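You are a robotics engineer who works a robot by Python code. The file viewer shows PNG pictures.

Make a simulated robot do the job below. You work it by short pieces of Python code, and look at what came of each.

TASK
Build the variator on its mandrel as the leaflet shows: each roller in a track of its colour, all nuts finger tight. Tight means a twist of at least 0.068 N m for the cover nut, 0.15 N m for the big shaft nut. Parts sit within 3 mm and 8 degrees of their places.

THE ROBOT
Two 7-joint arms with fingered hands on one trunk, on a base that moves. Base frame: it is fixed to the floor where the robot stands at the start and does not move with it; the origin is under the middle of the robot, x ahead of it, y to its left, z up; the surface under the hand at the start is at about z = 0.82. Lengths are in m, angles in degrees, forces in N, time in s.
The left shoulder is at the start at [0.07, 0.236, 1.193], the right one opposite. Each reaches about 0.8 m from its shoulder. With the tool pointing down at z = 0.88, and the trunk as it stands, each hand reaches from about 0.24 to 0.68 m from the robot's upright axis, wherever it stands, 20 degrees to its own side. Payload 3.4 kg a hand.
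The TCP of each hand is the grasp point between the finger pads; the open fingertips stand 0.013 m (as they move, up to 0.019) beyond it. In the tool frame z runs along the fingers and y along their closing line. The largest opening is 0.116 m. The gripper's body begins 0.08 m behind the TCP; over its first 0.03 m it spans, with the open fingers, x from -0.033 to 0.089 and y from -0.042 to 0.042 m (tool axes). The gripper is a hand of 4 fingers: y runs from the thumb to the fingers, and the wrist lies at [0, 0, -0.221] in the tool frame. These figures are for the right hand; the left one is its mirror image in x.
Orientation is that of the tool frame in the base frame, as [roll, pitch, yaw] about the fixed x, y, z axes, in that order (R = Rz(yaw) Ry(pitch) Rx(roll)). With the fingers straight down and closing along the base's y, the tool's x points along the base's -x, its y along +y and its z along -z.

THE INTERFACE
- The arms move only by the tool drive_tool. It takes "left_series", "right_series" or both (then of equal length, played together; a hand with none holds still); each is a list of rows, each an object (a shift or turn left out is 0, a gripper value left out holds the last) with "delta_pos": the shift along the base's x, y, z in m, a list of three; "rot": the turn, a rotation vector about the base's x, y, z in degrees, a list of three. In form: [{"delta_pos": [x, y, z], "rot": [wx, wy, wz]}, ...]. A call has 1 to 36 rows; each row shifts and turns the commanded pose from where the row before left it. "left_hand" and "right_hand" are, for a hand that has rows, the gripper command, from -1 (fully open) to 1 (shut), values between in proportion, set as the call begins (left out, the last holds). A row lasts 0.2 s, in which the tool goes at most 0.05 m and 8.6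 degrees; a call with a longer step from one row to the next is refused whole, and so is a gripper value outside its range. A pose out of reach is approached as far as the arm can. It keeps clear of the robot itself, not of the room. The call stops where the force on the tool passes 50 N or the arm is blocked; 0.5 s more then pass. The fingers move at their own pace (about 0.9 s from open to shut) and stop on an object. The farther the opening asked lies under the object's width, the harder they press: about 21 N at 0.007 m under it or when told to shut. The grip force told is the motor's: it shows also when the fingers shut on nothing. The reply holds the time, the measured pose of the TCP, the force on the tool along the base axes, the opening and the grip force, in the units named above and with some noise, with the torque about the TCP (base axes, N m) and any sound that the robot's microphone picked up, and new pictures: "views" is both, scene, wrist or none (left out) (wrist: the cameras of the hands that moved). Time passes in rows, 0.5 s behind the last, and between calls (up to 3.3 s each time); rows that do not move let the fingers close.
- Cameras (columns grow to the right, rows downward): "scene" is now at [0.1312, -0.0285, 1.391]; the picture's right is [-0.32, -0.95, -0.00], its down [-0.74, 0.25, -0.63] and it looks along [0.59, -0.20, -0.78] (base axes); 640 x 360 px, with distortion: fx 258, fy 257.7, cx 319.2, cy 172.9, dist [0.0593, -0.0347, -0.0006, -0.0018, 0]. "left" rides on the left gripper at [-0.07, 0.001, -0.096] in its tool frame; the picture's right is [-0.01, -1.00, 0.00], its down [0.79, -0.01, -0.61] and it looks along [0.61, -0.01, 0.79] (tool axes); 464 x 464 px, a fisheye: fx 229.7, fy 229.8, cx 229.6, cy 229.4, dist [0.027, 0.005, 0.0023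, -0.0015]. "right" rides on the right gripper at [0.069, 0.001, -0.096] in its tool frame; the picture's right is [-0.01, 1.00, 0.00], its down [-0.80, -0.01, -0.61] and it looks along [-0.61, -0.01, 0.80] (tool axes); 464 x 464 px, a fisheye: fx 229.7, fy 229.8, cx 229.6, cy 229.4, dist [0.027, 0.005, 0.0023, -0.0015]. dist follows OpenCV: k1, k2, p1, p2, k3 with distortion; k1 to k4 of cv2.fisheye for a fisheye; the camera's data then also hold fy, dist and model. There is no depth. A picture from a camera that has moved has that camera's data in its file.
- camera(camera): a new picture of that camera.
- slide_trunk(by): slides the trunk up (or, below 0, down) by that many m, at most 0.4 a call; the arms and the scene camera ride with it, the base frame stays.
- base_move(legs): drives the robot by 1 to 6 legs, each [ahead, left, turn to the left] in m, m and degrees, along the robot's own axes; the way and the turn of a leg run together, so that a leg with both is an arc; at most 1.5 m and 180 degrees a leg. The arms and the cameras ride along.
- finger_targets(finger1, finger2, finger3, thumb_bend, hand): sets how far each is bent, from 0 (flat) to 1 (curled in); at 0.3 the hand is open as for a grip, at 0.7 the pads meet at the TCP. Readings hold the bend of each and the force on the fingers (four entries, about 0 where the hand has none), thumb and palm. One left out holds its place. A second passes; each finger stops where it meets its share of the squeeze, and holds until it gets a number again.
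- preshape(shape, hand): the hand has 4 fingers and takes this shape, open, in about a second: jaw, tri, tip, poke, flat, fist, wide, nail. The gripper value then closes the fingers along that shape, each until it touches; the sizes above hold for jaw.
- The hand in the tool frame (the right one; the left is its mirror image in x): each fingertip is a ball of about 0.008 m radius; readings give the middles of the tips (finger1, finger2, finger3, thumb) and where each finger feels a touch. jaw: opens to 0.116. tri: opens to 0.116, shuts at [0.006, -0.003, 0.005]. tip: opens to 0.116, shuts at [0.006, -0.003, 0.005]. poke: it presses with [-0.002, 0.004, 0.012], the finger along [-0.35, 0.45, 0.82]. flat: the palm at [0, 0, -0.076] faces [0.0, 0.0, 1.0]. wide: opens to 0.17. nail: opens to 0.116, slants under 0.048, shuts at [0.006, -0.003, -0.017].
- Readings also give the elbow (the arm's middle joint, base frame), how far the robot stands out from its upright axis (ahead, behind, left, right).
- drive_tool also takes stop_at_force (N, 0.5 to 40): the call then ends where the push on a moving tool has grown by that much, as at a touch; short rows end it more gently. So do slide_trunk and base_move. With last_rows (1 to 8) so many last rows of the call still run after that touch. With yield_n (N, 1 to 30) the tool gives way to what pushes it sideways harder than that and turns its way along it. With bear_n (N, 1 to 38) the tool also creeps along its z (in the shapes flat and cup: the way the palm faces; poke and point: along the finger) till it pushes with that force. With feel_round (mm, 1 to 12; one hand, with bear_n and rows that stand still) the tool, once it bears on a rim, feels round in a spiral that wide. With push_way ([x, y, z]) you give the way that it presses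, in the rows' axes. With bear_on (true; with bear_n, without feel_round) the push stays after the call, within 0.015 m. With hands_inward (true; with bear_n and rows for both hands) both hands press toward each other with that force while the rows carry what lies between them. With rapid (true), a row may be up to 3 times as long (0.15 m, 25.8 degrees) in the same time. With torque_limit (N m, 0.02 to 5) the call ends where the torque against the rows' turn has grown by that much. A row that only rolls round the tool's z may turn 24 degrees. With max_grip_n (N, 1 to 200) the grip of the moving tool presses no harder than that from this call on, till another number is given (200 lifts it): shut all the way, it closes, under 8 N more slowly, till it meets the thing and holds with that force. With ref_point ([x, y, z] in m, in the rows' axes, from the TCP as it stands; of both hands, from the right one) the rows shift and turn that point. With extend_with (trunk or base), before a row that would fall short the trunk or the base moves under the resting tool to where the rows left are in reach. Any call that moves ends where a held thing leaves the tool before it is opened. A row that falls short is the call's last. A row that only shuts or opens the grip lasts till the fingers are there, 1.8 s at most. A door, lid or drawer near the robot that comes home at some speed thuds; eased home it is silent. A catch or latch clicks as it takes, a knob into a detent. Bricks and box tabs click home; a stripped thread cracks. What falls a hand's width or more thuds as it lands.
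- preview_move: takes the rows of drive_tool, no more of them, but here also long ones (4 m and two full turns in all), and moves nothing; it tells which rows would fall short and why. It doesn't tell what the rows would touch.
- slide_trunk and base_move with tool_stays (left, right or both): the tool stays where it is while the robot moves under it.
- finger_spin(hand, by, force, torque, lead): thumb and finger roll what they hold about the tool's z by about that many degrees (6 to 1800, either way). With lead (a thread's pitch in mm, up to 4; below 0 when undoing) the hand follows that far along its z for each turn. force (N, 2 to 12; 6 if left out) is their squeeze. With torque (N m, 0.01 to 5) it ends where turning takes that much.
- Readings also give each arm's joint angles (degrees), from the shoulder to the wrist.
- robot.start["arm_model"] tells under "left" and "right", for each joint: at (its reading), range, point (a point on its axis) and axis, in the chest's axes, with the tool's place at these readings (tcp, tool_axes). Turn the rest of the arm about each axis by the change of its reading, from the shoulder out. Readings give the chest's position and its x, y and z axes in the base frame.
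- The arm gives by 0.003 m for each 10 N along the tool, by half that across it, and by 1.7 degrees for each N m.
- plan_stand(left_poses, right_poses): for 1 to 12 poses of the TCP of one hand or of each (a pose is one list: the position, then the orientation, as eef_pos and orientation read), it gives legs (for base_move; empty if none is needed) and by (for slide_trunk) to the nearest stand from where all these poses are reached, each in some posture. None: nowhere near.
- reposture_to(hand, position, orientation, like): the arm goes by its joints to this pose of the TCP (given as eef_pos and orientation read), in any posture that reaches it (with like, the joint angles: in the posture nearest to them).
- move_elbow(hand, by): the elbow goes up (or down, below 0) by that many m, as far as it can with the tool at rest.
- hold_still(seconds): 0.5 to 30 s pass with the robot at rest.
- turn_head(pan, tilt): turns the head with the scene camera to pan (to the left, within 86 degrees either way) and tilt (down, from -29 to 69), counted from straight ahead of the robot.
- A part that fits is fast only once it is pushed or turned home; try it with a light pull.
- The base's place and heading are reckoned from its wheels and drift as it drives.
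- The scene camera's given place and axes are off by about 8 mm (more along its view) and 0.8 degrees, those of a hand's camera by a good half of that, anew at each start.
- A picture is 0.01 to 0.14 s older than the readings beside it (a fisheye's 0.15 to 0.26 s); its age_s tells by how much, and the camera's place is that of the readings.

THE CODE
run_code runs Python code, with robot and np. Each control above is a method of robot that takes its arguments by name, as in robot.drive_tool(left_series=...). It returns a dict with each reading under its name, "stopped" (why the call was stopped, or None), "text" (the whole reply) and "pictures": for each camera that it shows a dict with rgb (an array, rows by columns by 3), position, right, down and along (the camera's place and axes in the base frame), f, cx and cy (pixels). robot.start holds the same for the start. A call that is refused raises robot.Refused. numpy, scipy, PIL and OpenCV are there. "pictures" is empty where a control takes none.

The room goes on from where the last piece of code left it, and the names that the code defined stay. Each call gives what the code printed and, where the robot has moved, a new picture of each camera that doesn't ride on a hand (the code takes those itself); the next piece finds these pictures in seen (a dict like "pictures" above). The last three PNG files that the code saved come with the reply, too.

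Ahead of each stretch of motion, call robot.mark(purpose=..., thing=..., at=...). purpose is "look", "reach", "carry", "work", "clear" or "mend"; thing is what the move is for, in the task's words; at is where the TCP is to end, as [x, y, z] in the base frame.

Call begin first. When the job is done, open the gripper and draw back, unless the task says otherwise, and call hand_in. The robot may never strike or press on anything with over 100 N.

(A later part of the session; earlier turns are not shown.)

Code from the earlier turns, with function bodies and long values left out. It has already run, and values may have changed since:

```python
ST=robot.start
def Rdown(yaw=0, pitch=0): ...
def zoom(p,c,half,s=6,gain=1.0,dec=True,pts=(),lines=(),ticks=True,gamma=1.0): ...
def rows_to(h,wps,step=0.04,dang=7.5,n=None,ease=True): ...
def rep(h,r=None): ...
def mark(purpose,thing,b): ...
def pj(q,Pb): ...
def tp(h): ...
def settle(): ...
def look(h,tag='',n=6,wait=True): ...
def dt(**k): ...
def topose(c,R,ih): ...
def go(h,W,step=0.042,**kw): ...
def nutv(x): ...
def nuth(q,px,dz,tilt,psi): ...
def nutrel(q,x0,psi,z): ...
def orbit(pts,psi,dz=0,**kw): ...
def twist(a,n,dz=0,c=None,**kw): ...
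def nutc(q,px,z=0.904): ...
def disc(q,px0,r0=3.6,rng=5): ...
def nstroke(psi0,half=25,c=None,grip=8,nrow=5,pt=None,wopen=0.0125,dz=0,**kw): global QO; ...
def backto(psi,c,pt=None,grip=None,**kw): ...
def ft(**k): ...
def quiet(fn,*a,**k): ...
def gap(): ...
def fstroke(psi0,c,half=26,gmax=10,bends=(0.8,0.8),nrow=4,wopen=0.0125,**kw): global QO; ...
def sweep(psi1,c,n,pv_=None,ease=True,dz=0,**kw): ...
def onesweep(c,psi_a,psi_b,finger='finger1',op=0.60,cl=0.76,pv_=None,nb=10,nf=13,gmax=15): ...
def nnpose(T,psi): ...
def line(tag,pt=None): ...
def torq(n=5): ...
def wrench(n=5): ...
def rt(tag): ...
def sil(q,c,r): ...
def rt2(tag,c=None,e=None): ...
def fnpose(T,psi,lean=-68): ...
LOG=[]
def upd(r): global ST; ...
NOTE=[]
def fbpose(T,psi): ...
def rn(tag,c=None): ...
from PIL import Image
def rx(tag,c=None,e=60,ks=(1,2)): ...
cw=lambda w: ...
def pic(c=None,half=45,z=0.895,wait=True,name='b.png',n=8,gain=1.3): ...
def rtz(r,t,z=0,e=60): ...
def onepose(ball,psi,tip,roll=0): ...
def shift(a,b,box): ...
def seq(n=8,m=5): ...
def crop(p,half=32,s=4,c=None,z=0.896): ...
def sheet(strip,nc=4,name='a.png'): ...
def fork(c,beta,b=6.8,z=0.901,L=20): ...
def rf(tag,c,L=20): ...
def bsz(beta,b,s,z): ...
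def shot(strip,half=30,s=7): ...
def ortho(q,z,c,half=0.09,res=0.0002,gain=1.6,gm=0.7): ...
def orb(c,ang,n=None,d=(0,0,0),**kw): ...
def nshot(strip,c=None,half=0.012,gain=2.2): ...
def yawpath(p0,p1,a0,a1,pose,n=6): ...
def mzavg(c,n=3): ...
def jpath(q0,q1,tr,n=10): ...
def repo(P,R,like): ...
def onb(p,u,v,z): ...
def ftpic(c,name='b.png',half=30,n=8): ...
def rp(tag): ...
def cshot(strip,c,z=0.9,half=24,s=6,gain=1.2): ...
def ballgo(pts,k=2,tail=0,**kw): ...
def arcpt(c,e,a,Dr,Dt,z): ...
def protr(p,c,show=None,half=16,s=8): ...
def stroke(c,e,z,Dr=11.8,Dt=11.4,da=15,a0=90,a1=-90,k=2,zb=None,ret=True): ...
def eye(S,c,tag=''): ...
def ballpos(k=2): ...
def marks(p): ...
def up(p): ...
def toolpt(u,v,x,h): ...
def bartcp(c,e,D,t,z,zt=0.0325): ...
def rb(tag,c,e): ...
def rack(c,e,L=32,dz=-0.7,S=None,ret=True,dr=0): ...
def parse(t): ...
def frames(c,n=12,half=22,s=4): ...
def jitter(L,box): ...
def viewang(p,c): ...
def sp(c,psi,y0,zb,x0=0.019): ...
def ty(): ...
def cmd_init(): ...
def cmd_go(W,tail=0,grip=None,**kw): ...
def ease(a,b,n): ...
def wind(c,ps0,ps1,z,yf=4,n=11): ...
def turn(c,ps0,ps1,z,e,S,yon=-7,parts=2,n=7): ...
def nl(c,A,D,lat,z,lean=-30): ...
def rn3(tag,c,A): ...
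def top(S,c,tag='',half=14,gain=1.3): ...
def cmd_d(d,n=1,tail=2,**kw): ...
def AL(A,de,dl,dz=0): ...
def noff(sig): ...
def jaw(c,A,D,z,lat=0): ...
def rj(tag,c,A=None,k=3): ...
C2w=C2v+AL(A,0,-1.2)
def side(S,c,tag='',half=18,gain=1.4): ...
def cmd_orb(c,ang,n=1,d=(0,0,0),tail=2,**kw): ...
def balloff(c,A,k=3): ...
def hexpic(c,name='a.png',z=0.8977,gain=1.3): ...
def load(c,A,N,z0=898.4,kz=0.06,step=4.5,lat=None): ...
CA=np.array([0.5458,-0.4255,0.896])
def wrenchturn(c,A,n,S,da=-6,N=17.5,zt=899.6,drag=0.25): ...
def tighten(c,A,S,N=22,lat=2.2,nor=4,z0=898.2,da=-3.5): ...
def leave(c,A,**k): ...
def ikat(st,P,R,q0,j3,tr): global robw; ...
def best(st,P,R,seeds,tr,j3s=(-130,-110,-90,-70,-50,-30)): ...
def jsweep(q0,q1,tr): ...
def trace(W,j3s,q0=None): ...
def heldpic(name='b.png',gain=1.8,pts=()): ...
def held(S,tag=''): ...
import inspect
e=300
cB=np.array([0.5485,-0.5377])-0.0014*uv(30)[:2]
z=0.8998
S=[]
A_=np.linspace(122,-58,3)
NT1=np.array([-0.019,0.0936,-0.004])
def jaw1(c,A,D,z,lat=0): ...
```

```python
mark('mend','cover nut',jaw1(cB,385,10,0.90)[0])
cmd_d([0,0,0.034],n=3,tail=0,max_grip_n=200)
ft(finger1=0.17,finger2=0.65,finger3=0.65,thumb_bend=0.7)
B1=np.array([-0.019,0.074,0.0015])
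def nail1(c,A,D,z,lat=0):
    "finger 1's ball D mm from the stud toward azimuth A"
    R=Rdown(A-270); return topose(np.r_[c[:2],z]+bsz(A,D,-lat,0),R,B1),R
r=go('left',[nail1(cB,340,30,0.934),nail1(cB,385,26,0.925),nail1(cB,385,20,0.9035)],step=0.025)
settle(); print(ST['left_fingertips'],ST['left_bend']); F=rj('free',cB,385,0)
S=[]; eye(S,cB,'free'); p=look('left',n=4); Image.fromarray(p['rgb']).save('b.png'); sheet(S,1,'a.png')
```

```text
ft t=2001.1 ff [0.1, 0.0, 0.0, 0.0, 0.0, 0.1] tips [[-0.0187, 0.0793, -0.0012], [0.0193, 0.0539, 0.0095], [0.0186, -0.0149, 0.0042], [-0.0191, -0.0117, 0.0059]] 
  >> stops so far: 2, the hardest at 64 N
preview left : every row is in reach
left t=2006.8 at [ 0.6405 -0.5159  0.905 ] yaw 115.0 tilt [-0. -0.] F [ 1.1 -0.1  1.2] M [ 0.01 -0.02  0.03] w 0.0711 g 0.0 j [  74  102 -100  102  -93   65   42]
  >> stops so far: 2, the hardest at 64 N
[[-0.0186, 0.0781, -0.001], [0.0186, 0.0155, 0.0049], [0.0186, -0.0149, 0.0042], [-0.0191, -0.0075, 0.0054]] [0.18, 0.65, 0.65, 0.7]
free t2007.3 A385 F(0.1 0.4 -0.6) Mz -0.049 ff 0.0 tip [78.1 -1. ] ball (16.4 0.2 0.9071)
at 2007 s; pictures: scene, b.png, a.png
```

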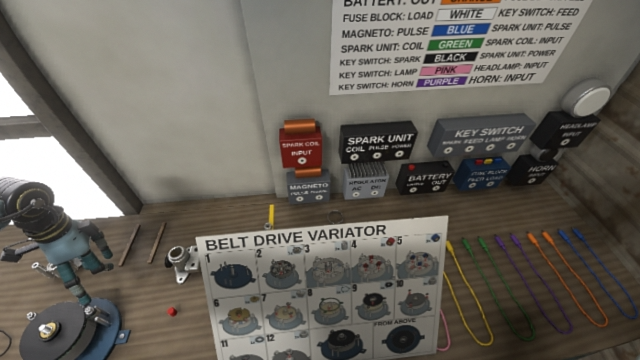

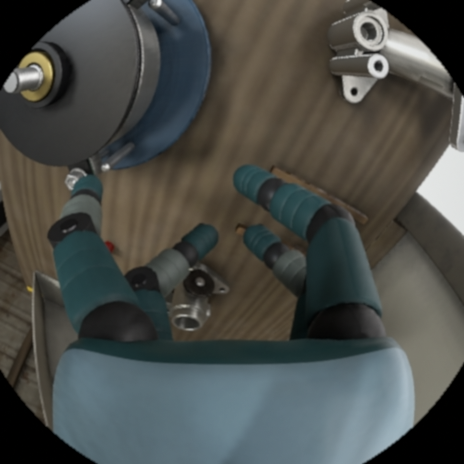

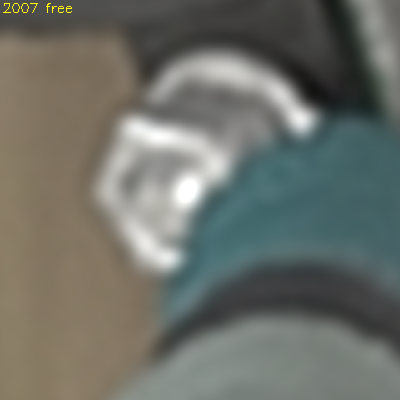

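```python
B1=np.array([-0.0187,0.078,-0.001]); cmd_init(); S=[]
mark('work','cover nut',nail1(cB,230,8,0.905)[0])
cmd_go([nail1(cB,385,16,0.9037),nail1(cB,385,13,0.9037),nail1(cB,385,10.5,0.9042),nail1(cB,385,8,0.9048)],tail=2); rj('on',cB,385,0); eye(S,cB,'on')
for a0,a1 in ((385,355),(355,325)):
    cmd_go([nail1(cB,A,8,0.9048,lat=1) for A in ease(a0,a1,5)],tail=1); F=rj('orb',cB,a1,0); eye(S,cB,'%d'%a1)
    if F[0]>12 or F[0]<1.5: break
sheet(S,3,'a.png')
```

```text
on t2008.7 A385 F(4.7 0.6 1.3) Mz 0.014 ff 5.7 tip [75.2  1.1] ball (12.8 -0.3 0.9026) touch (5.2 1.4 0.8991)[1.7 7.6 3.5] 
orb t2010.6 A355 F(5.9 -0.3 2.3) Mz 0.053 ff 5.1 tip [75.9  0.4] ball (12.0 -0.1 0.9023) touch (4.0 1.3 0.8985)[1.4 8.  3.9] 
orb t2012.2 A325 F(5.6 0.3 -0.4) Mz -0.043 ff 5.7 tip [75.9  0.4] ball (12.3 1.2 0.9032) touch (3.6 2.5 0.8996)[1.3 8.7 3.6]
at 2012 s; pictures: scene, a.png
```

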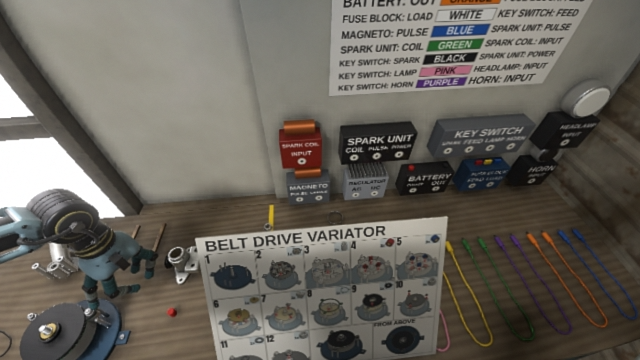

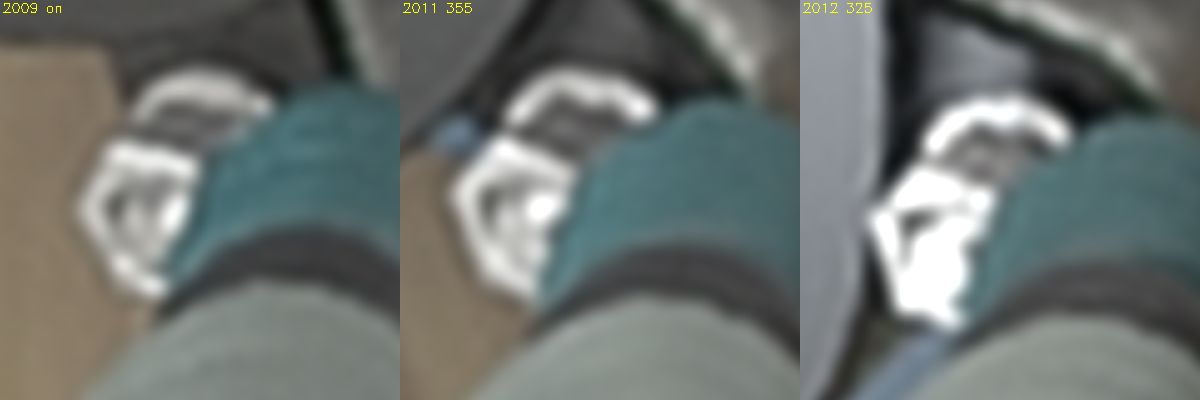

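```python
for a0,a1 in ((325,295),(295,265),(265,235),(235,215)):
    cmd_go([nail1(cB,A,8,0.9052,lat=1) for A in ease(a0,a1,5)],tail=0); F=rj('orb',cB,a1,0); eye(S,cB,'%d'%a1)
    if F[0]>12 or F[0]<1.5 or ST['stopped']: break
sheet(S,4,'a.png'); rep('left')
```

```text
orb t2013.6 A295 F(5.7 -0.2 -0.1) Mz -0.068 ff 5.9 tip [75.9  0.4] ball (13.0 2.3 0.9035) touch (4.3 3.1 0.9004)[0.9 8.7 3.1] 
orb t2015.5 A265 F(5.6 -0.8 -1.3) Mz 0.079 ff 5.6 tip [76.4 -0.7] ball (12.7 1.2 0.9050) touch (2.9 1.9 0.9011)[0.7 9.8 3.9] 
orb t2017.3 A235 F(4.1 -0.3 -0.3) Mz 0.045 ff 4.9 tip [78.  -0.9] ball (11.3 1.8 0.9049) touch (4.2 2.6 0.9011)[0.8 7.1 3.8] 
orb t2018.9 A215 F(3.1 -1.0 -0.8) Mz 0.015 ff 3.9 tip [78.  -0.9] ball (12.4 2.9 0.9045) touch (3.0 3.4 0.9007)[0.5 9.5 3.8] 
left t=2018.9 at [ 0.4608 -0.5727  0.9041] yaw -54.9 tilt [-0.4 -0. ] F [-2.  -2.6 -0.8] M [-0.04  0.07 -0.14] w 0.0718 g 1.5 j [  57  129 -106  140 -110   48 -114]
at 2019 s; pictures: scene, a.png
```

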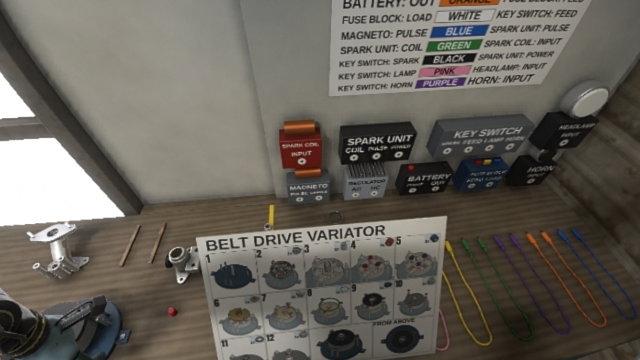

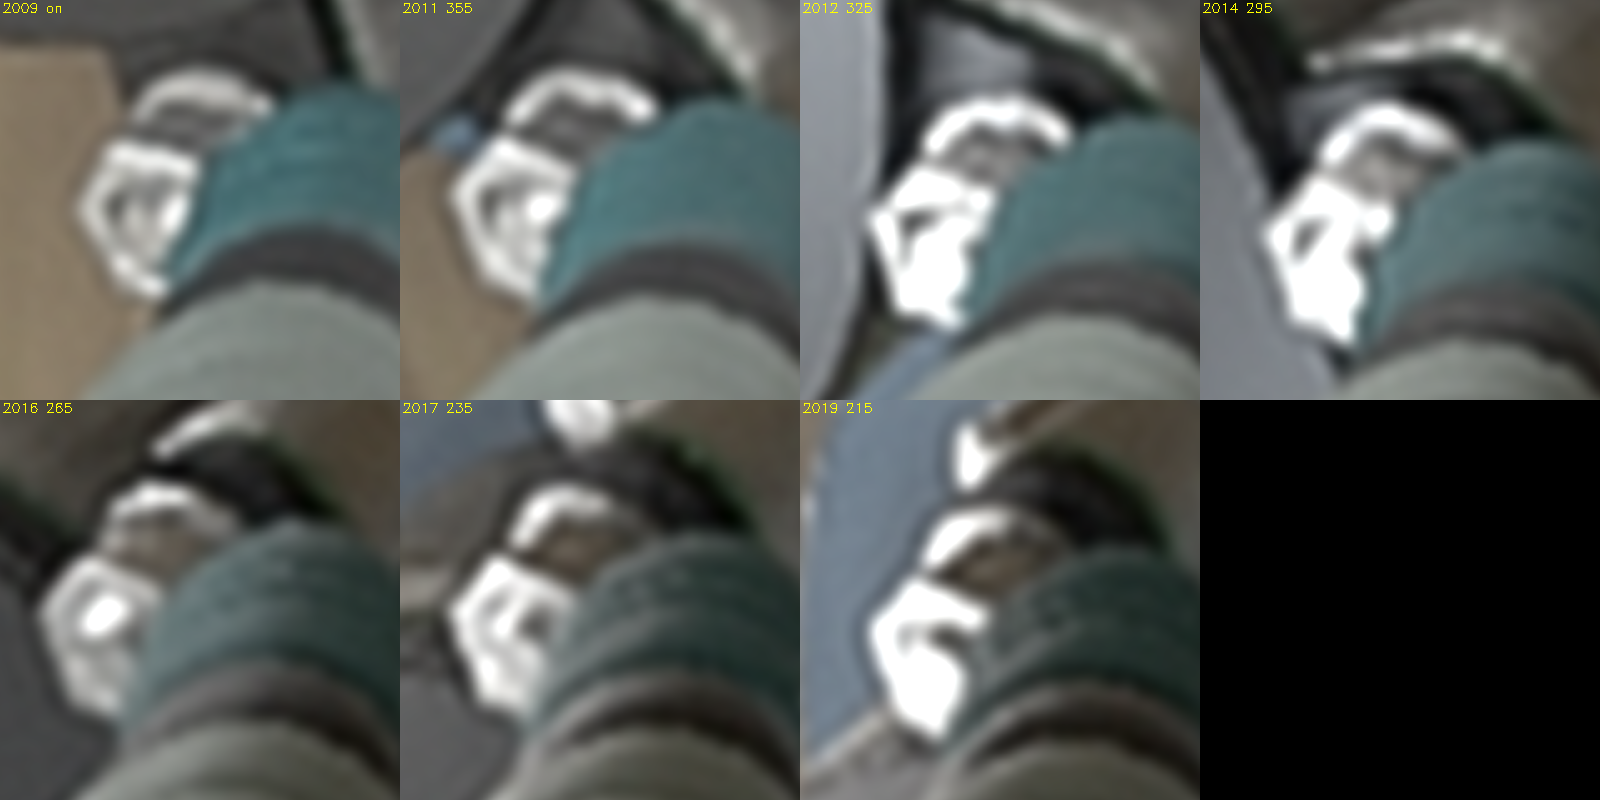

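```python
def stroke1(c,a_now,z,S,a0=390,a1=215,D=8.0,n=16,tag=''):
    cmd_go([nail1(c,a_now,15,z),nail1(c,a_now+4,23,z)]+[nail1(c,A,24,z) for A in ease(a_now+4,a0,10)]+[nail1(c,a0,20,z-0.0005)],rapid=True)
    cmd_go([nail1(c,a0,15,z-0.0008),nail1(c,a0,11,z-0.0005),nail1(c,a0,D+0.5,z,lat=0.5)]+[nail1(c,A,D-0.8*(a0-A)/(a0-a1),z,lat=0.5) for A in ease(a0,a1,n)],rapid=True)
    F=rj('end',c,a1,0); eye(S,c,tag); return F
S=[S[-1]]; zc=0.9040
for k in range(5):
    F=stroke1(cB,215,zc,S,tag='s%d'%(k+2)); zc-=0.00042
    if F[0]>10 or F[0]<1.5 or ST['stopped']: break
sheet(S,3,'a.png'); rep('left'); print(zc)
```

```text
end t2026.7 A215 F(3.6 -0.8 0.0) Mz 0.043 ff 4.4 tip [75.4  0. ] ball (12.6 -1.8 0.9024) touch (3.9 1.2 0.8981)[3.  8.7 4.3] 
end t2034.4 A215 F(5.4 0.5 0.1) Mz -0.041 ff 5.4 tip [77.7 -1.4] ball (10.3 -0.2 0.9040) touch (3.1 2.5 0.9000)[2.7 7.2 4. ] 
end t2042.0 A215 F(2.5 -1.5 0.3) Mz 0.111 ff 2.1 tip [72.6  2.2] ball (13.7 0.5 0.8999) touch (5.4 4.3 0.8958)[3.9 8.3 4.1] 
end t2050.4 A215 F(4.7 -1.0 -1.0) Mz 0.038 ff 4.8 tip [77.3 -0.5] ball (11.5 1.9 0.9013) touch (3.9 2.6 0.8978)[0.7 7.6 3.5] 
end t2057.9 A215 F(5.3 0.1 -0.3) Mz -0.044 ff 4.7 tip [75.7 -0.2] ball (12.7 -0.3 0.9017) touch (4.2 2.5 0.8977)[2.8 8.5 4. ] 
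left t=2057.9 at [ 0.4641 -0.5736  0.9018] yaw -55.3 tilt [-0.3  0.1] F [-4.4 -2.9 -0.3] M [-0.01  0.08 -0.13] w 0.0694 g 1.9 j [  62  129 -108  139 -111   52 -115]
0.9019000000000001
at 2058 s; pictures: scene, a.png
```

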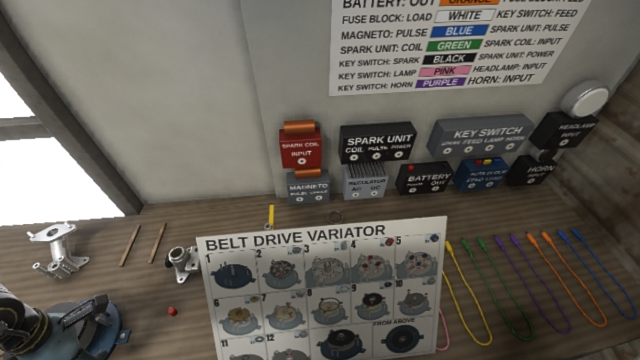

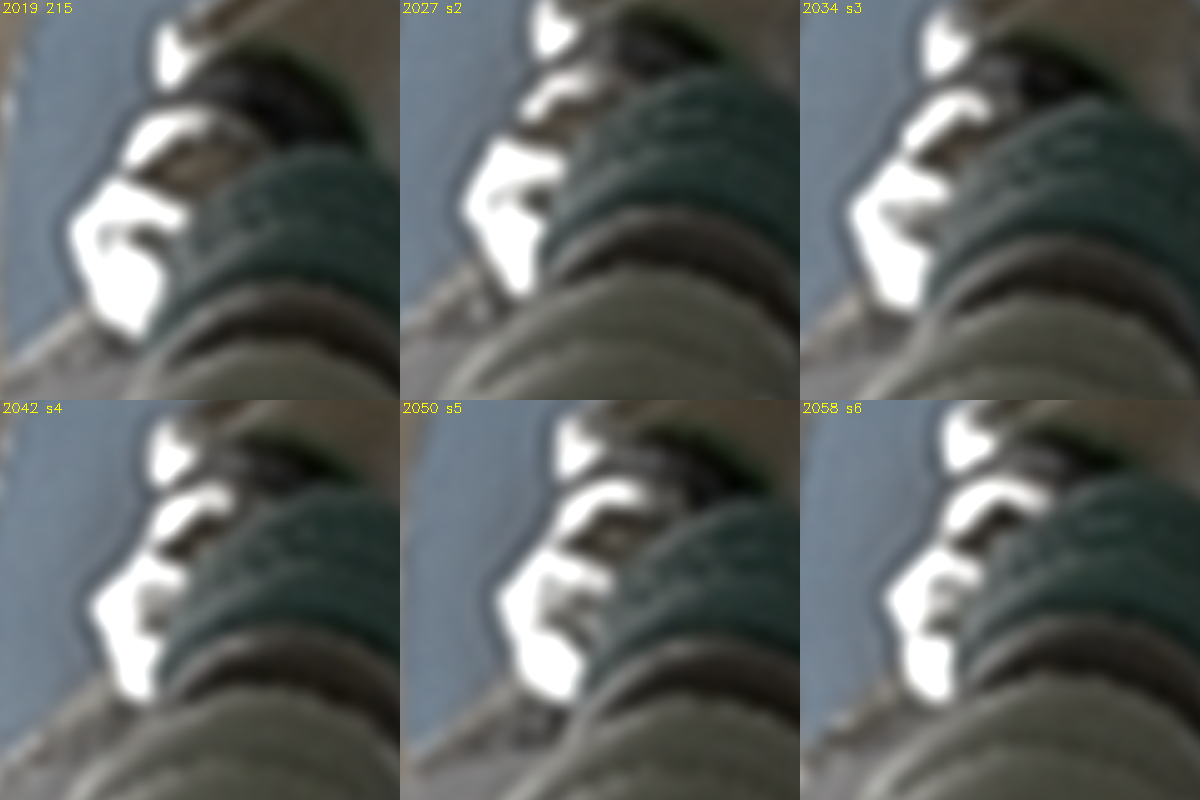

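```python
S=[S[-1]]
for k in range(3):
    F=stroke1(cB,215,zc,S,tag='s%d'%(k+7)); zc-=0.00042
    if F[0]>10 or F[0]<1.5 or ST['stopped']: break
sheet(S,2,'a.png'); rep('left'); print(zc)
```

```text
end t2065.3 A215 F(3.3 -0.7 0.5) Mz 0.001 ff 3.4 tip [73.   0.7] ball (14.4 2.1 0.9014) touch (5.5 -0.1 0.8982)[-2.1  8.9  3.2] 
end t2072.8 A215 F(5.3 -0.7 -1.0) Mz 0.015 ff 5.0 tip [74.9 -0.1] ball (12.7 1.5 0.9009) touch (4.2 1.3 0.8957)[-0.2  8.6  5.2] 
end t2080.4 A215 F(5.0 -1.6 -1.2) Mz 0.079 ff 5.0 tip [76.5 -0.1] ball (11.8 -1.2 0.9014) touch (5.1 2.3 0.8976)[3.5 6.7 3.8] 
left t=2080.4 at [ 0.4646 -0.574   0.9022] yaw -55.4 tilt [-0.6 -0.2] F [-3.2 -4.1 -1.2] M [-0.1   0.11 -0.15] w 0.0692 g 3.0 j [  66  130 -111  139 -110   54 -117]
0.9006400000000002
at 2080 s; pictures: scene, a.png
```

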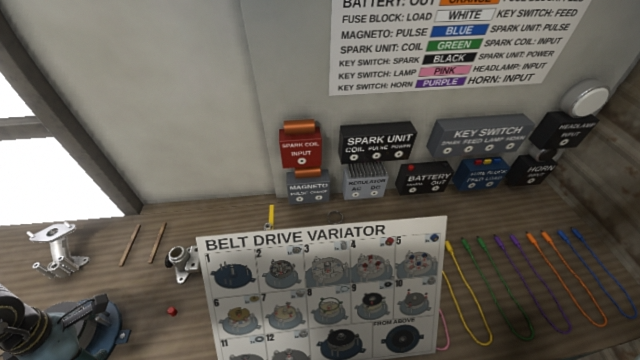

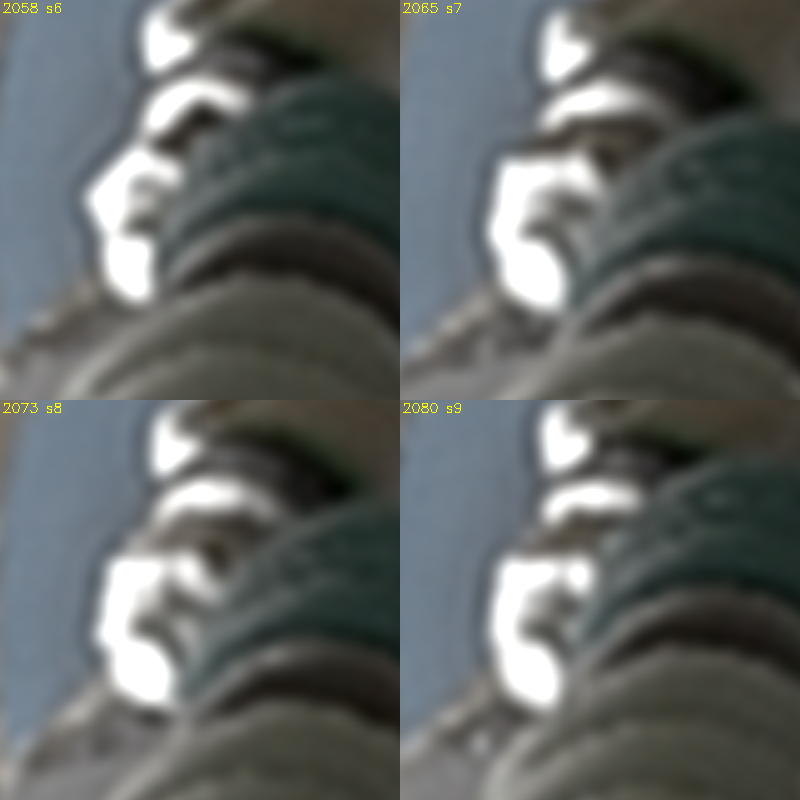

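```python
z=0.9008
cmd_go([nail1(cB,215,15,z),nail1(cB,220,26,z)]+[nail1(cB,A,36,z) for A in ease(220,360,9)],rapid=True,tail=2)
p=hexpic(cB,'a.png',gain=1.0)
ims=[zoom(p,pj(p,np.r_[c[:2],0.898])[0],20,10,gain=1.0,gamma=0.8,ticks=False) for c in (cB,CA,C2w)]
sheet(ims,3,'b.png'); Image.fromarray(p['rgb']).save('c.png')
```

```text
at 2082 s; pictures: scene, a.png, b.png, c.png
```

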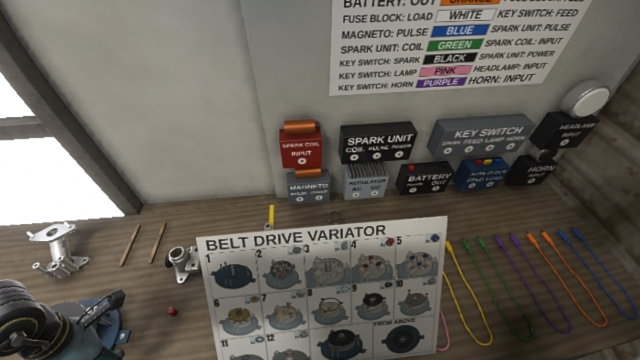

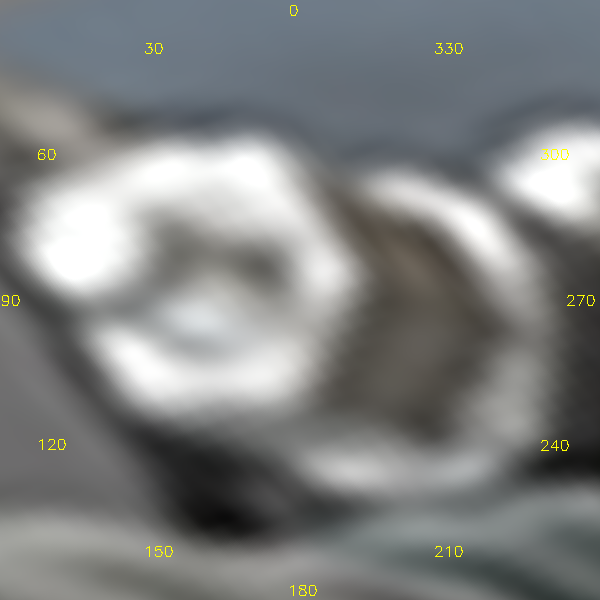

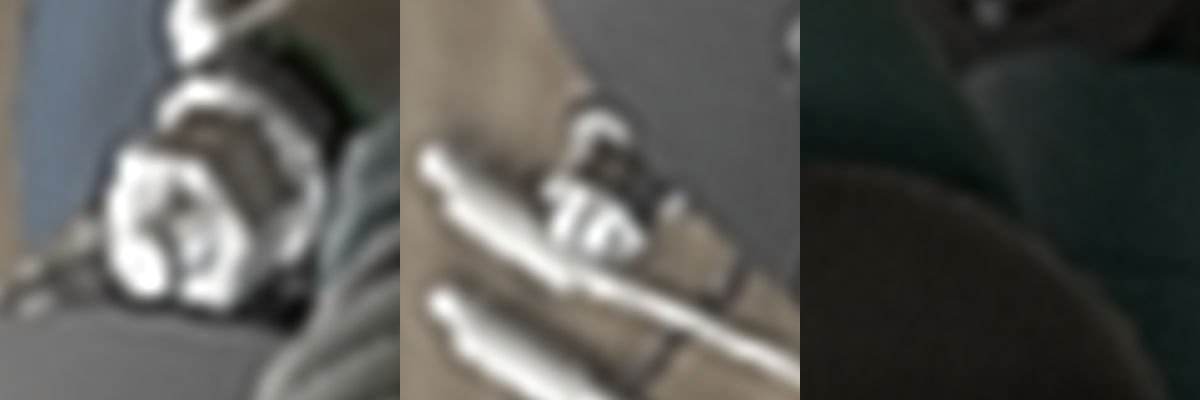

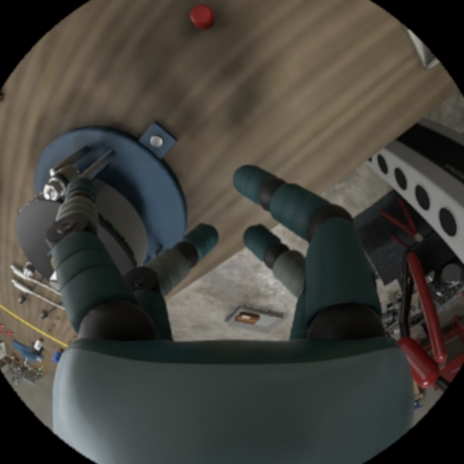

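```python
print(NOTE[-3:]); rep('left'); print(ST['text'][:900]); print(ST['left_fingertips'],ST['left_bend'])
```

```text
[(1336.4, 'stopped in row 3 (left hand): the force on the tool passed its limit at 64 N (the readings are from after the stop); the commanded pose is now the measured one'), (1337.1, 'stopped in row 2 (left hand): the held thing left the tool; the commanded pose is now the measured one'), (2081.6, 'left hand out of reach, approached as far as the arm can: row 3 (row 3: joint 4 at its end (1 is at the shoulder); short by 0.007 m and 3.0 degrees)')]
left t=2081.6 at [ 0.4587 -0.6035  0.8996] yaw -44.1 tilt [-0.3  0.3] F [-0.5  0.3  0.5] M [ 0.01 -0.01  0.01] w 0.0721 g 0.1 j [  68  128 -114  144 -118   56  -96]
t: 2081.6
left_eef_pos: [0.2973, -0.7011, 0.8985]
left_orientation: [180.0, -0.4, 123.1]
left_contact_force: [-0.4, 0.4, 0.5]
left_moment: [0.01, -0.01, 0.01]
left_width: 0.0721
left_gripper_force: 0.1
left_shape: fingers
left_bend: [0.16, 0.65, 0.65, 0.7]
left_finger forces: [0.0, 0.1, 0.0, 0.0, 0.0, 0.0]
left_fingertips: [[-0.0195, 0.0789, -0.0007], [0.0186, 0.0155, 0.0049], [0.0186, -0.0149, 0.0042], [-0.0191, -0.0075, 0.0054]]
left_joint angles: [67.8, 128.3, -113.6, 144.0, -117.7, 55.8, -96.3]
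left_elbow: [0.1252, -0.5314, 1.3043]
left hand out of reach, approached as far as the arm can: row 3 (row 3: joint 4 at its end (1 is at the shoulder); short by 0.007 m and 3.0 degrees)
right_eef_pos: [0.023, -1.4196, 1.1206]
right_orientation: [-179.6, 0.1, -163.3]
right_contact_force: [-0.9, 0.4, -0.5]
right_moment: [0.0, 0.02, 0.01]
right_width: 0.0099
right_gripper_force: 0.0
right_shape:
[[-0.0195, 0.0789, -0.0007], [0.0186, 0.0155, 0.0049], [0.0186, -0.0149, 0.0042], [-0.0191, -0.0075, 0.0054]] [0.16, 0.65, 0.65, 0.7]
at 2082 s; pictures: none, as the robot has not moved
```

```python
def load1(c,A,N,z0=898.2,kz=0.06,step=4.5,lat=None):
    F=np.zeros(4)
    for k in range(12):
        o=balloff(c,A,0); ty_=ST['left_fingertips'][0][1]*1e3
        d=min(step,max(1.0,(N-F[0])*0.9)); slope=np.interp(ty_,[62,70,78,86],[0.15,0.3,0.45,0.6])*(1 if k else 0.4)
        dz=np.clip(0.7*(z0+kz*F[0]-o[2]),-1.5,1.5)+slope*d*0.75
        cmd_d(AL(A,-d,0 if lat is None else np.clip(0.5*(lat-o[1]),-0.7,0.7),dz),2,tail=2); F=rj('in',c,A,0)
        if F[0]>N-1.2: return F,True
        if F[0]>2.5 and ST['left_finger forces'][0]<0.4*F[0]: return F,False
    return F,False
def wrench1(c,A,n,S,da=-6,N=17.5,zt=899.3,drag=0.25):
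    F=np.array([N,0,0,0])
    for k in range(n):
        o=balloff(c,A,0); A+=da
        cmd_orb(c,da,2,d=AL(A,np.clip(0.6*(F[0]-N),-1.2,2),drag if o[1]<4 else 0,np.clip(0.5*(zt-o[2]),-0.8,0.8))); F=rj('orb',c,A,0); side(S,c,'%.0f %.0fN'%(A,F[0]))
        if abs(ST['left_finger forces'][0]-np.linalg.norm(F[:3]))>8 or F[0]<8 or F[0]>28 or abs(F[3])>0.3: break
    return A
r=go('left',[nail1(cB,240,26,0.9005),nail1(cB,270,27,0.8995),nail1(cB,300,28,0.8975)],step=0.03)
ft(finger1=0.11); settle(); cmd_init(); print(balloff(cB,300,0),ST['left_fingertips'][0])
S=[]; side(S,cB,'free'); sheet(S,1,'a.png')
```

```text
preview left : every row is in reach
left t=2084.5 at [ 0.5841 -0.6395  0.8965] yaw 30.0 tilt [-0.  0.] F [ 0.8 -0.8  0.2] M [ 0.03  0.02 -0.01] w 0.0718 g 0.1 j [  84  102 -114  127 -108   66  -15]
  >> stops so far: 2, the hardest at 64 N
   ft t=2085.3 ff [0.0, 0.0, 0.1, 0.1, 0.0, 0.0] tips [[-0.0191, 0.0831, -0.0046], [0.0186, 0.0155, 0.0049], [0.0186, -0.0149, 0.0042], [-0.0191, -0.0075, 0.0054]] 
  >> stops so far: 2, the hardest at 64 N
[ 23.2818   0.8054 900.4965] [-0.0191, 0.0831, -0.0046]
at 2086 s; pictures: scene, a.png
```

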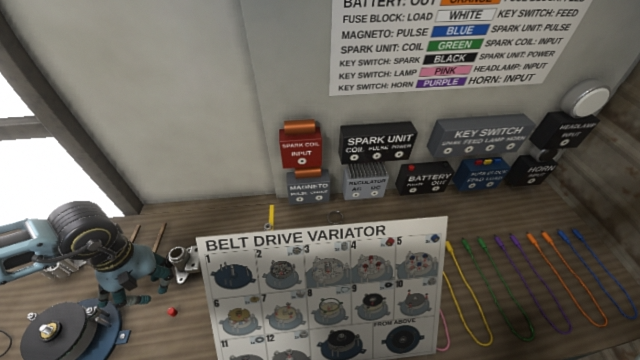

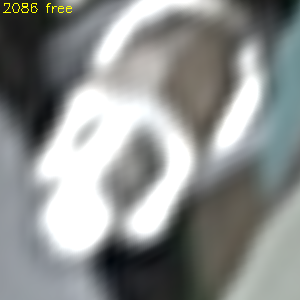

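```python
A=300; o=balloff(cB,A,0)
cmd_d(AL(A,15-o[0],1.5-o[1],898.4-o[2]),2,tail=1); rj('near',cB,A,0)
F,ok=load1(cB,A,18,z0=898.2,lat=1.8,kz=0.05); side(S,cB,'%.0fN'%F[0]); print(ok)
if ok: A=wrench1(cB,A,4,S,da=-6,N=18,zt=899.2,drag=0.5)
sheet(S,3,'a.png')
```

```text
near t2086.8 A300 F(0.2 0.1 0.1) Mz 0.009 ff 0.0 tip [83.1 -4.6] ball (14.6 1.7 0.8989)  
in t2087.7 A300 F(2.3 0.1 -0.3) Mz 0.002 ff 2.7 tip [81.1 -3.2] ball (12.6 1.6 0.8974) touch (3.6 2.3 0.8940)[0.7 9.  3.4] 
in t2088.9 A300 F(6.2 -0.2 -0.3) Mz 0.007 ff 7.3 tip [78.1 -2.4] ball (12.4 1.3 0.8986) touch (3.7 0.8 0.8940)[-0.5  8.8  4.6] 
in t2089.9 A300 F(5.1 -0.3 1.0) Mz 0.025 ff 5.9 tip [73.4  1.5] ball (12.0 2.2 0.8963) touch (4.0 2.1 0.8934)[0.  8.  2.9] 
in t2090.9 A300 F(6.7 0.4 -1.6) Mz -0.004 ff 6.6 tip [71.7  1. ] ball (11.1 1.6 0.8985) touch (3.2 1.3 0.8950)[-0.2  7.9  3.4] 
in t2092.1 A300 F(7.8 -0.1 -0.1) Mz 0.063 ff 7.3 tip [66.8  4.1] ball (11.4 1.2 0.8979) touch (2.6 1.4 0.8995)[ 0.3  8.8 -1.7] 
in t2093.3 A300 F(8.0 -1.8 1.0) Mz 0.113 ff 7.3 tip [63.3  4.3] ball (10.6 1.1 0.9003) touch (4.4 2.4 0.8991)[1.3 6.2 1.1] 
in t2094.5 A300 F(8.4 -0.5 2.7) Mz 0.030 ff 8.3 tip [59.5  5.9] ball (11.5 1.0 0.8992) touch (3.6 2.1 0.9008)[ 1.2  7.9 -1.7] 
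in t2095.7 A300 F(9.0 -1.1 3.2) Mz 0.092 ff 8.4 tip [53.5  5.8] ball (11.5 0.8 0.9003) touch (3.7 1.8 0.8996)[1.  7.8 0.6] 
in t2096.7 A300 F(8.2 -1.5 4.1) Mz 0.058 ff 9.0 tip [49.9  6.3] ball (11.2 1.3 0.8992) touch (4.4 2.7 0.8987)[1.5 6.8 0.4] 
in t2097.7 A300 F(8.2 1.4 2.8) Mz 0.050 ff 8.0 tip [47.2  5. ] ball (9.6 4.2 0.8995) touch (4.7 0.9 0.8983)[-3.3  4.9  1.2] 
in t2098.8 A300 F(8.1 8.3 0.8) Mz 0.048 ff 15.5 tip [44.8  4. ] ball (6.4 7.5 0.8994) touch (1.6 3.7 0.8977)[-3.8  4.8  1.7] 
in t2099.7 A300 F(7.6 10.1 1.9) Mz 0.053 ff 14.1 tip [43.8  3.6] ball (1.8 7.5 0.9002) touch (-2.0 3.9 0.8984)[-3.6  3.7  1.7] 
False
at 2100 s; pictures: scene, a.png
```

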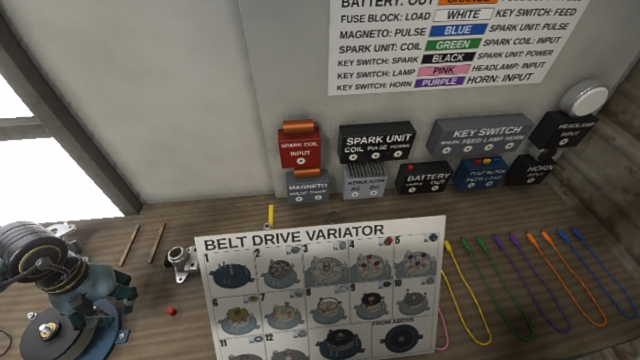

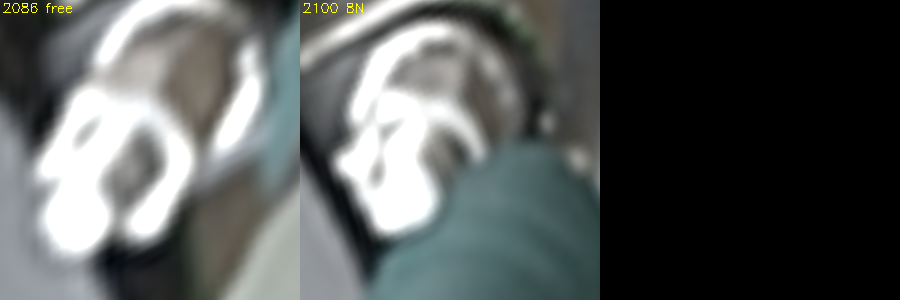

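```python
mark('mend','cover nut',jaw(cB,290,8,0.895)[0])
cmd_d(AL(300,10,4,1),2,tail=0); cmd_d(AL(300,30,2,6),3,tail=0); cmd_d(AL(300,12,0,30),2,tail=0); rj('off',cB,300,0)
p=hexpic(cB,'b.png',gain=1.0)
trace([jaw(cB,A,4,0.895) for A in (300,280,260,240,220)],[-110,-110],q0=[84,102,-114,127,-108,66,150])
```

```text
off t2103.2 A300 F(-0.4 0.1 0.2) Mz 0.020 ff 0.1 tip [83.4 -4.1] ball (12.8 7.5 0.9438)  
[81, 99, -110, 117, -103, 64, 158] m 14 e 0.000 tcp [ 0.613 -0.613  0.891] wrist [ 0.613 -0.613  1.112] clear 0.146
[79, 101, -110, 125, -107, 64, 143] m 19 e 0.000 tcp [ 0.583 -0.631  0.891] wrist [ 0.583 -0.631  1.113] clear 0.122
[76, 106, -110, 132, -111, 63, 126] m 12 e 0.000 tcp [ 0.549 -0.638  0.891] wrist [ 0.549 -0.638  1.113] clear 0.113
[72, 112, -110, 137, -114, 61, 106] m 7 e 0.000 tcp [ 0.515 -0.632  0.891] wrist [ 0.515 -0.632  1.112] clear 0.123
[67, 119, -110, 140, -116, 56, 83] m 4 e 0.000 tcp [ 0.485 -0.616  0.891] wrist [ 0.485 -0.616  1.112] clear 0.147
at 2103 s; pictures: scene, b.png
```

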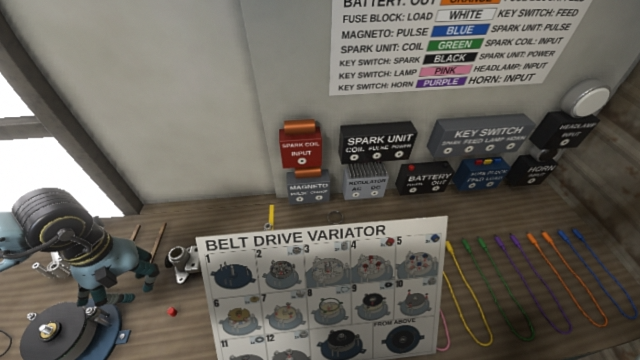

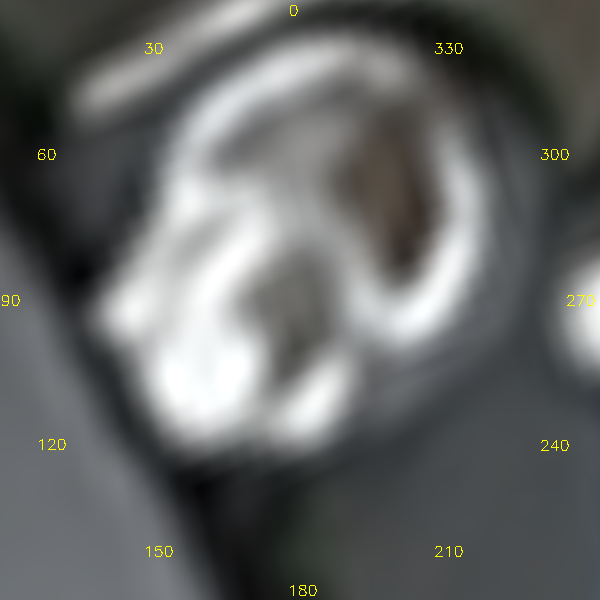

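```python
ft(finger1=0.62,thumb_bend=0.12,finger2=0.65,finger3=0.65)
A=297
b,R=tp('left'); P,Rj=jaw(cB,A,16,0.8955)
W=[(0.5*(b+P)*[1,1,0]+[0,0,0.938],Rdown(118)),(np.r_[P[:2],0.925],Rj),(P,Rj)]
rows=rows_to('left',W,0.02,20,None,True)
r=dt(left_series=rows[:36],rapid=True); rep('left'); print(len(rows))
settle(); cmd_init(); print(balloff(cB,A),ST['left_fingertips'])
S=[]; side(S,cB,'free',gain=1.0); sheet(S,1,'a.png')
```

```text
ft t=2104.6 ff [0.1, 0.1, 0.1, 0.0, 0.0, 0.0] tips [[-0.0186, 0.0406, 0.0105], [0.0186, 0.0155, 0.0049], [0.0186, -0.0149, 0.0042], [-0.0193, -0.0759, -0.0009]] 
  >> stops so far: 2, the hardest at 64 N
left t=2107.6 at [ 0.614  -0.6274  0.8915] yaw -153.0 tilt [ 0. -0.] F [ 0.6 -0.9  0.1] M [0.02 0.01 0.  ] w 0.0877 g 0.0 j [  91   99 -119  120 -105   66  157]
12
[ 27.2036  -0.1182 896.0213] [[-0.0197, 0.0196, 0.0052], [0.0186, 0.0155, 0.0049], [0.0186, -0.0149, 0.0042], [-0.0187, -0.0823, -0.0041]]
at 2108 s; pictures: scene, a.png
```

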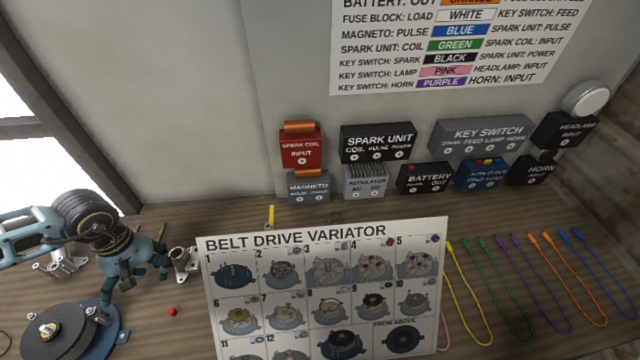

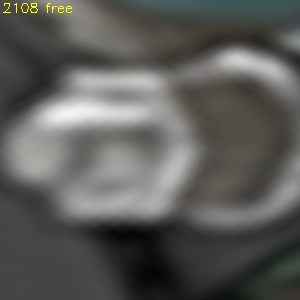

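```python
mark('work','cover nut',jaw(cB,260,-10,0.895)[0])
o=balloff(cB,A); cmd_d(AL(A,15-o[0],1.5-o[1],898.5-o[2]),3,tail=1); rj('near',cB)
def load(c,A,N,z0=898.4,kz=0.06,step=4.5,lat=None):
    F=np.zeros(4)
    for k in range(9):
        o=balloff(c,A); ty_=-ST['left_fingertips'][3][1]*1e3
        d=min(step,max(1.0,(N-F[0])*1.05)); slope=np.interp(ty_,[62,70,78,86],[0.15,0.3,0.45,0.6])*(1 if k else 0.4)
        dz=np.clip(0.7*(z0+kz*F[0]-o[2]),-1.5,1.5)+slope*d*0.75
        cmd_d(AL(A,-d,0 if lat is None else np.clip(0.5*(lat-o[1]),-0.7,0.7),dz),2,tail=2); F=rj('in',c)
        if F[0]>N-1.2: return F,True
        if (F[0]>2.5 and ST['left_finger forces'][4]<0.4*F[0]) or ty_<62: return F,False
    return F,False
F,ok=load(cB,A,18,z0=898.2,lat=1.8,kz=0.05); side(S,cB,'%.0fN'%F[0],gain=1.0); print(ok)
if ok:
    for k in range(2):
        o=balloff(cB,A); cmd_d(AL(A,np.clip(0.7*(F[0]-18),-1.5,2),1.6,np.clip(0.5*(899.2-o[2]),-0.8,0.8)),1); F=rj('drag',cB)
    A=wrenchturn(cB,A,4,S,da=-6,N=19,zt=899.2,drag=0.4)
sheet(S,3,'a.png')
```

```text
near t2109.2 A-63 F(0.0 0.4 0.5) Mz -0.030 ff 0.1 tip [-82.3  -4.1] ball (14.5 1.7 0.8979)  
in t2110.7 A-63 F(6.3 0.3 0.3) Mz 0.124 ff 10.8 tip [-83.3  -4.3] ball (11.8 1.9 0.8989) touch (4.1 1.9 0.8960)[ 0.  -7.7  2.9] 
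in t2111.6 A-63 F(14.5 -0.2 -0.9) Mz 0.047 ff 14.8 tip [-80.8  -1.9] ball (11.7 1.5 0.8984) touch (3.8 2.6 0.8957)[-1.1 -7.9  2.7] 
in t2112.5 A-63 F(16.7 -0.5 -0.0) Mz 0.078 ff 16.4 tip [-79.3  -0.5] ball (11.8 1.3 0.8979) touch (4.0 0.7 0.8949)[ 0.5 -7.8  3. ] 
in t2113.4 A-63 F(17.0 -0.2 -0.2) Mz 0.068 ff 16.8 tip [-78.4   0.1] ball (10.7 1.3 0.8990) touch (3.4 0.2 0.8962)[ 1.1 -7.3  2.8] 
True
drag t2114.1 A-63 F(17.0 -1.8 -0.6) Mz 0.074 ff 17.2 tip [-77.6   0.3] ball (11.6 2.0 0.8989) touch (3.0 1.9 0.8957)[ 0.1 -8.7  3.1] 
drag t2114.8 A-63 F(17.5 -2.7 -0.9) Mz 0.086 ff 17.5 tip [-76.7   0.1] ball (11.4 1.8 0.9008) touch (3.4 1.4 0.8968)[ 0.3 -8.   3.9] 
orb t2115.7 A-69 F(15.8 -3.9 0.2) Mz 0.036 ff 15.9 tip [-76.7   0.1] ball (12.5 2.9 0.8996) touch (4.3 2.2 0.8954)[ 0.6 -8.2  4.2] 
orb t2116.9 A-75 F(18.7 -4.7 2.5) Mz 0.065 ff 18.4 tip [-75.5   1.2] ball (11.8 2.3 0.9000) touch (3.0 1.1 0.8957)[ 1.2 -8.8  4.4] 
orb t2118.1 A-81 F(18.7 -4.3 3.3) Mz 0.147 ff 19.3 tip [-75.4   0.6] ball (10.8 3.8 0.9004) touch (2.5 2.4 0.8970)[ 1.4 -8.3  3.4] 
orb t2119.0 A-87 F(20.1 -5.5 4.2) Mz 0.155 ff 20.6 tip [-75.4   0.6] ball (10.8 4.0 0.8994) touch (2.8 2.7 0.8948)[ 1.3 -8.   4.6]
at 2119 s; pictures: scene, a.png
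```

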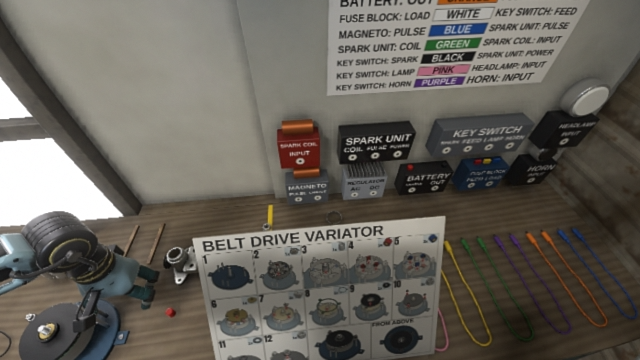

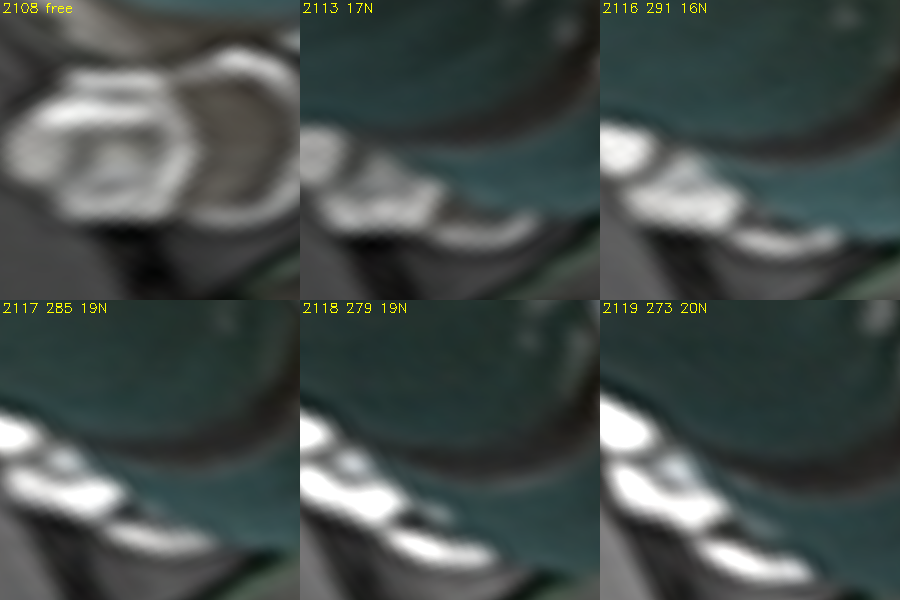

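```python
S=S[-1:]
A=wrenchturn(cB,A,5,S,da=-6,N=19,zt=899.2,drag=0.3)
sheet(S,3,'a.png')
```

```text
orb t2119.9 A267 F(18.8 -5.0 2.4) Mz 0.118 ff 18.6 tip [-75.4   0.6] ball (11.5 3.1 0.9005) touch (4.1 1.8 0.8956)[ 1.3 -7.4  4.9] 
orb t2120.9 A261 F(18.7 -5.4 3.9) Mz 0.130 ff 19.2 tip [-75.4   0.6] ball (11.4 3.3 0.8984) touch (3.0 2.3 0.8939)[ 1.  -8.4  4.5] 
orb t2121.8 A255 F(18.3 -6.4 0.8) Mz 0.102 ff 18.4 tip [-75.1   1.2] ball (11.6 3.6 0.8984) touch (3.8 1.8 0.8952)[ 1.8 -7.8  3.2] 
orb t2122.6 A249 F(20.0 -6.4 2.0) Mz 0.099 ff 20.0 tip [-75.1   1.2] ball (11.6 3.3 0.8988) touch (3.7 0.5 0.8950)[ 2.7 -7.9  3.9] 
orb t2123.6 A243 F(18.9 -6.4 1.8) Mz 0.079 ff 18.9 tip [-75.1   1.2] ball (12.0 3.7 0.8980) touch (4.0 -0.7 0.8940)[ 4.4 -8.   4. ]
at 2124 s; pictures: scene, a.png
```

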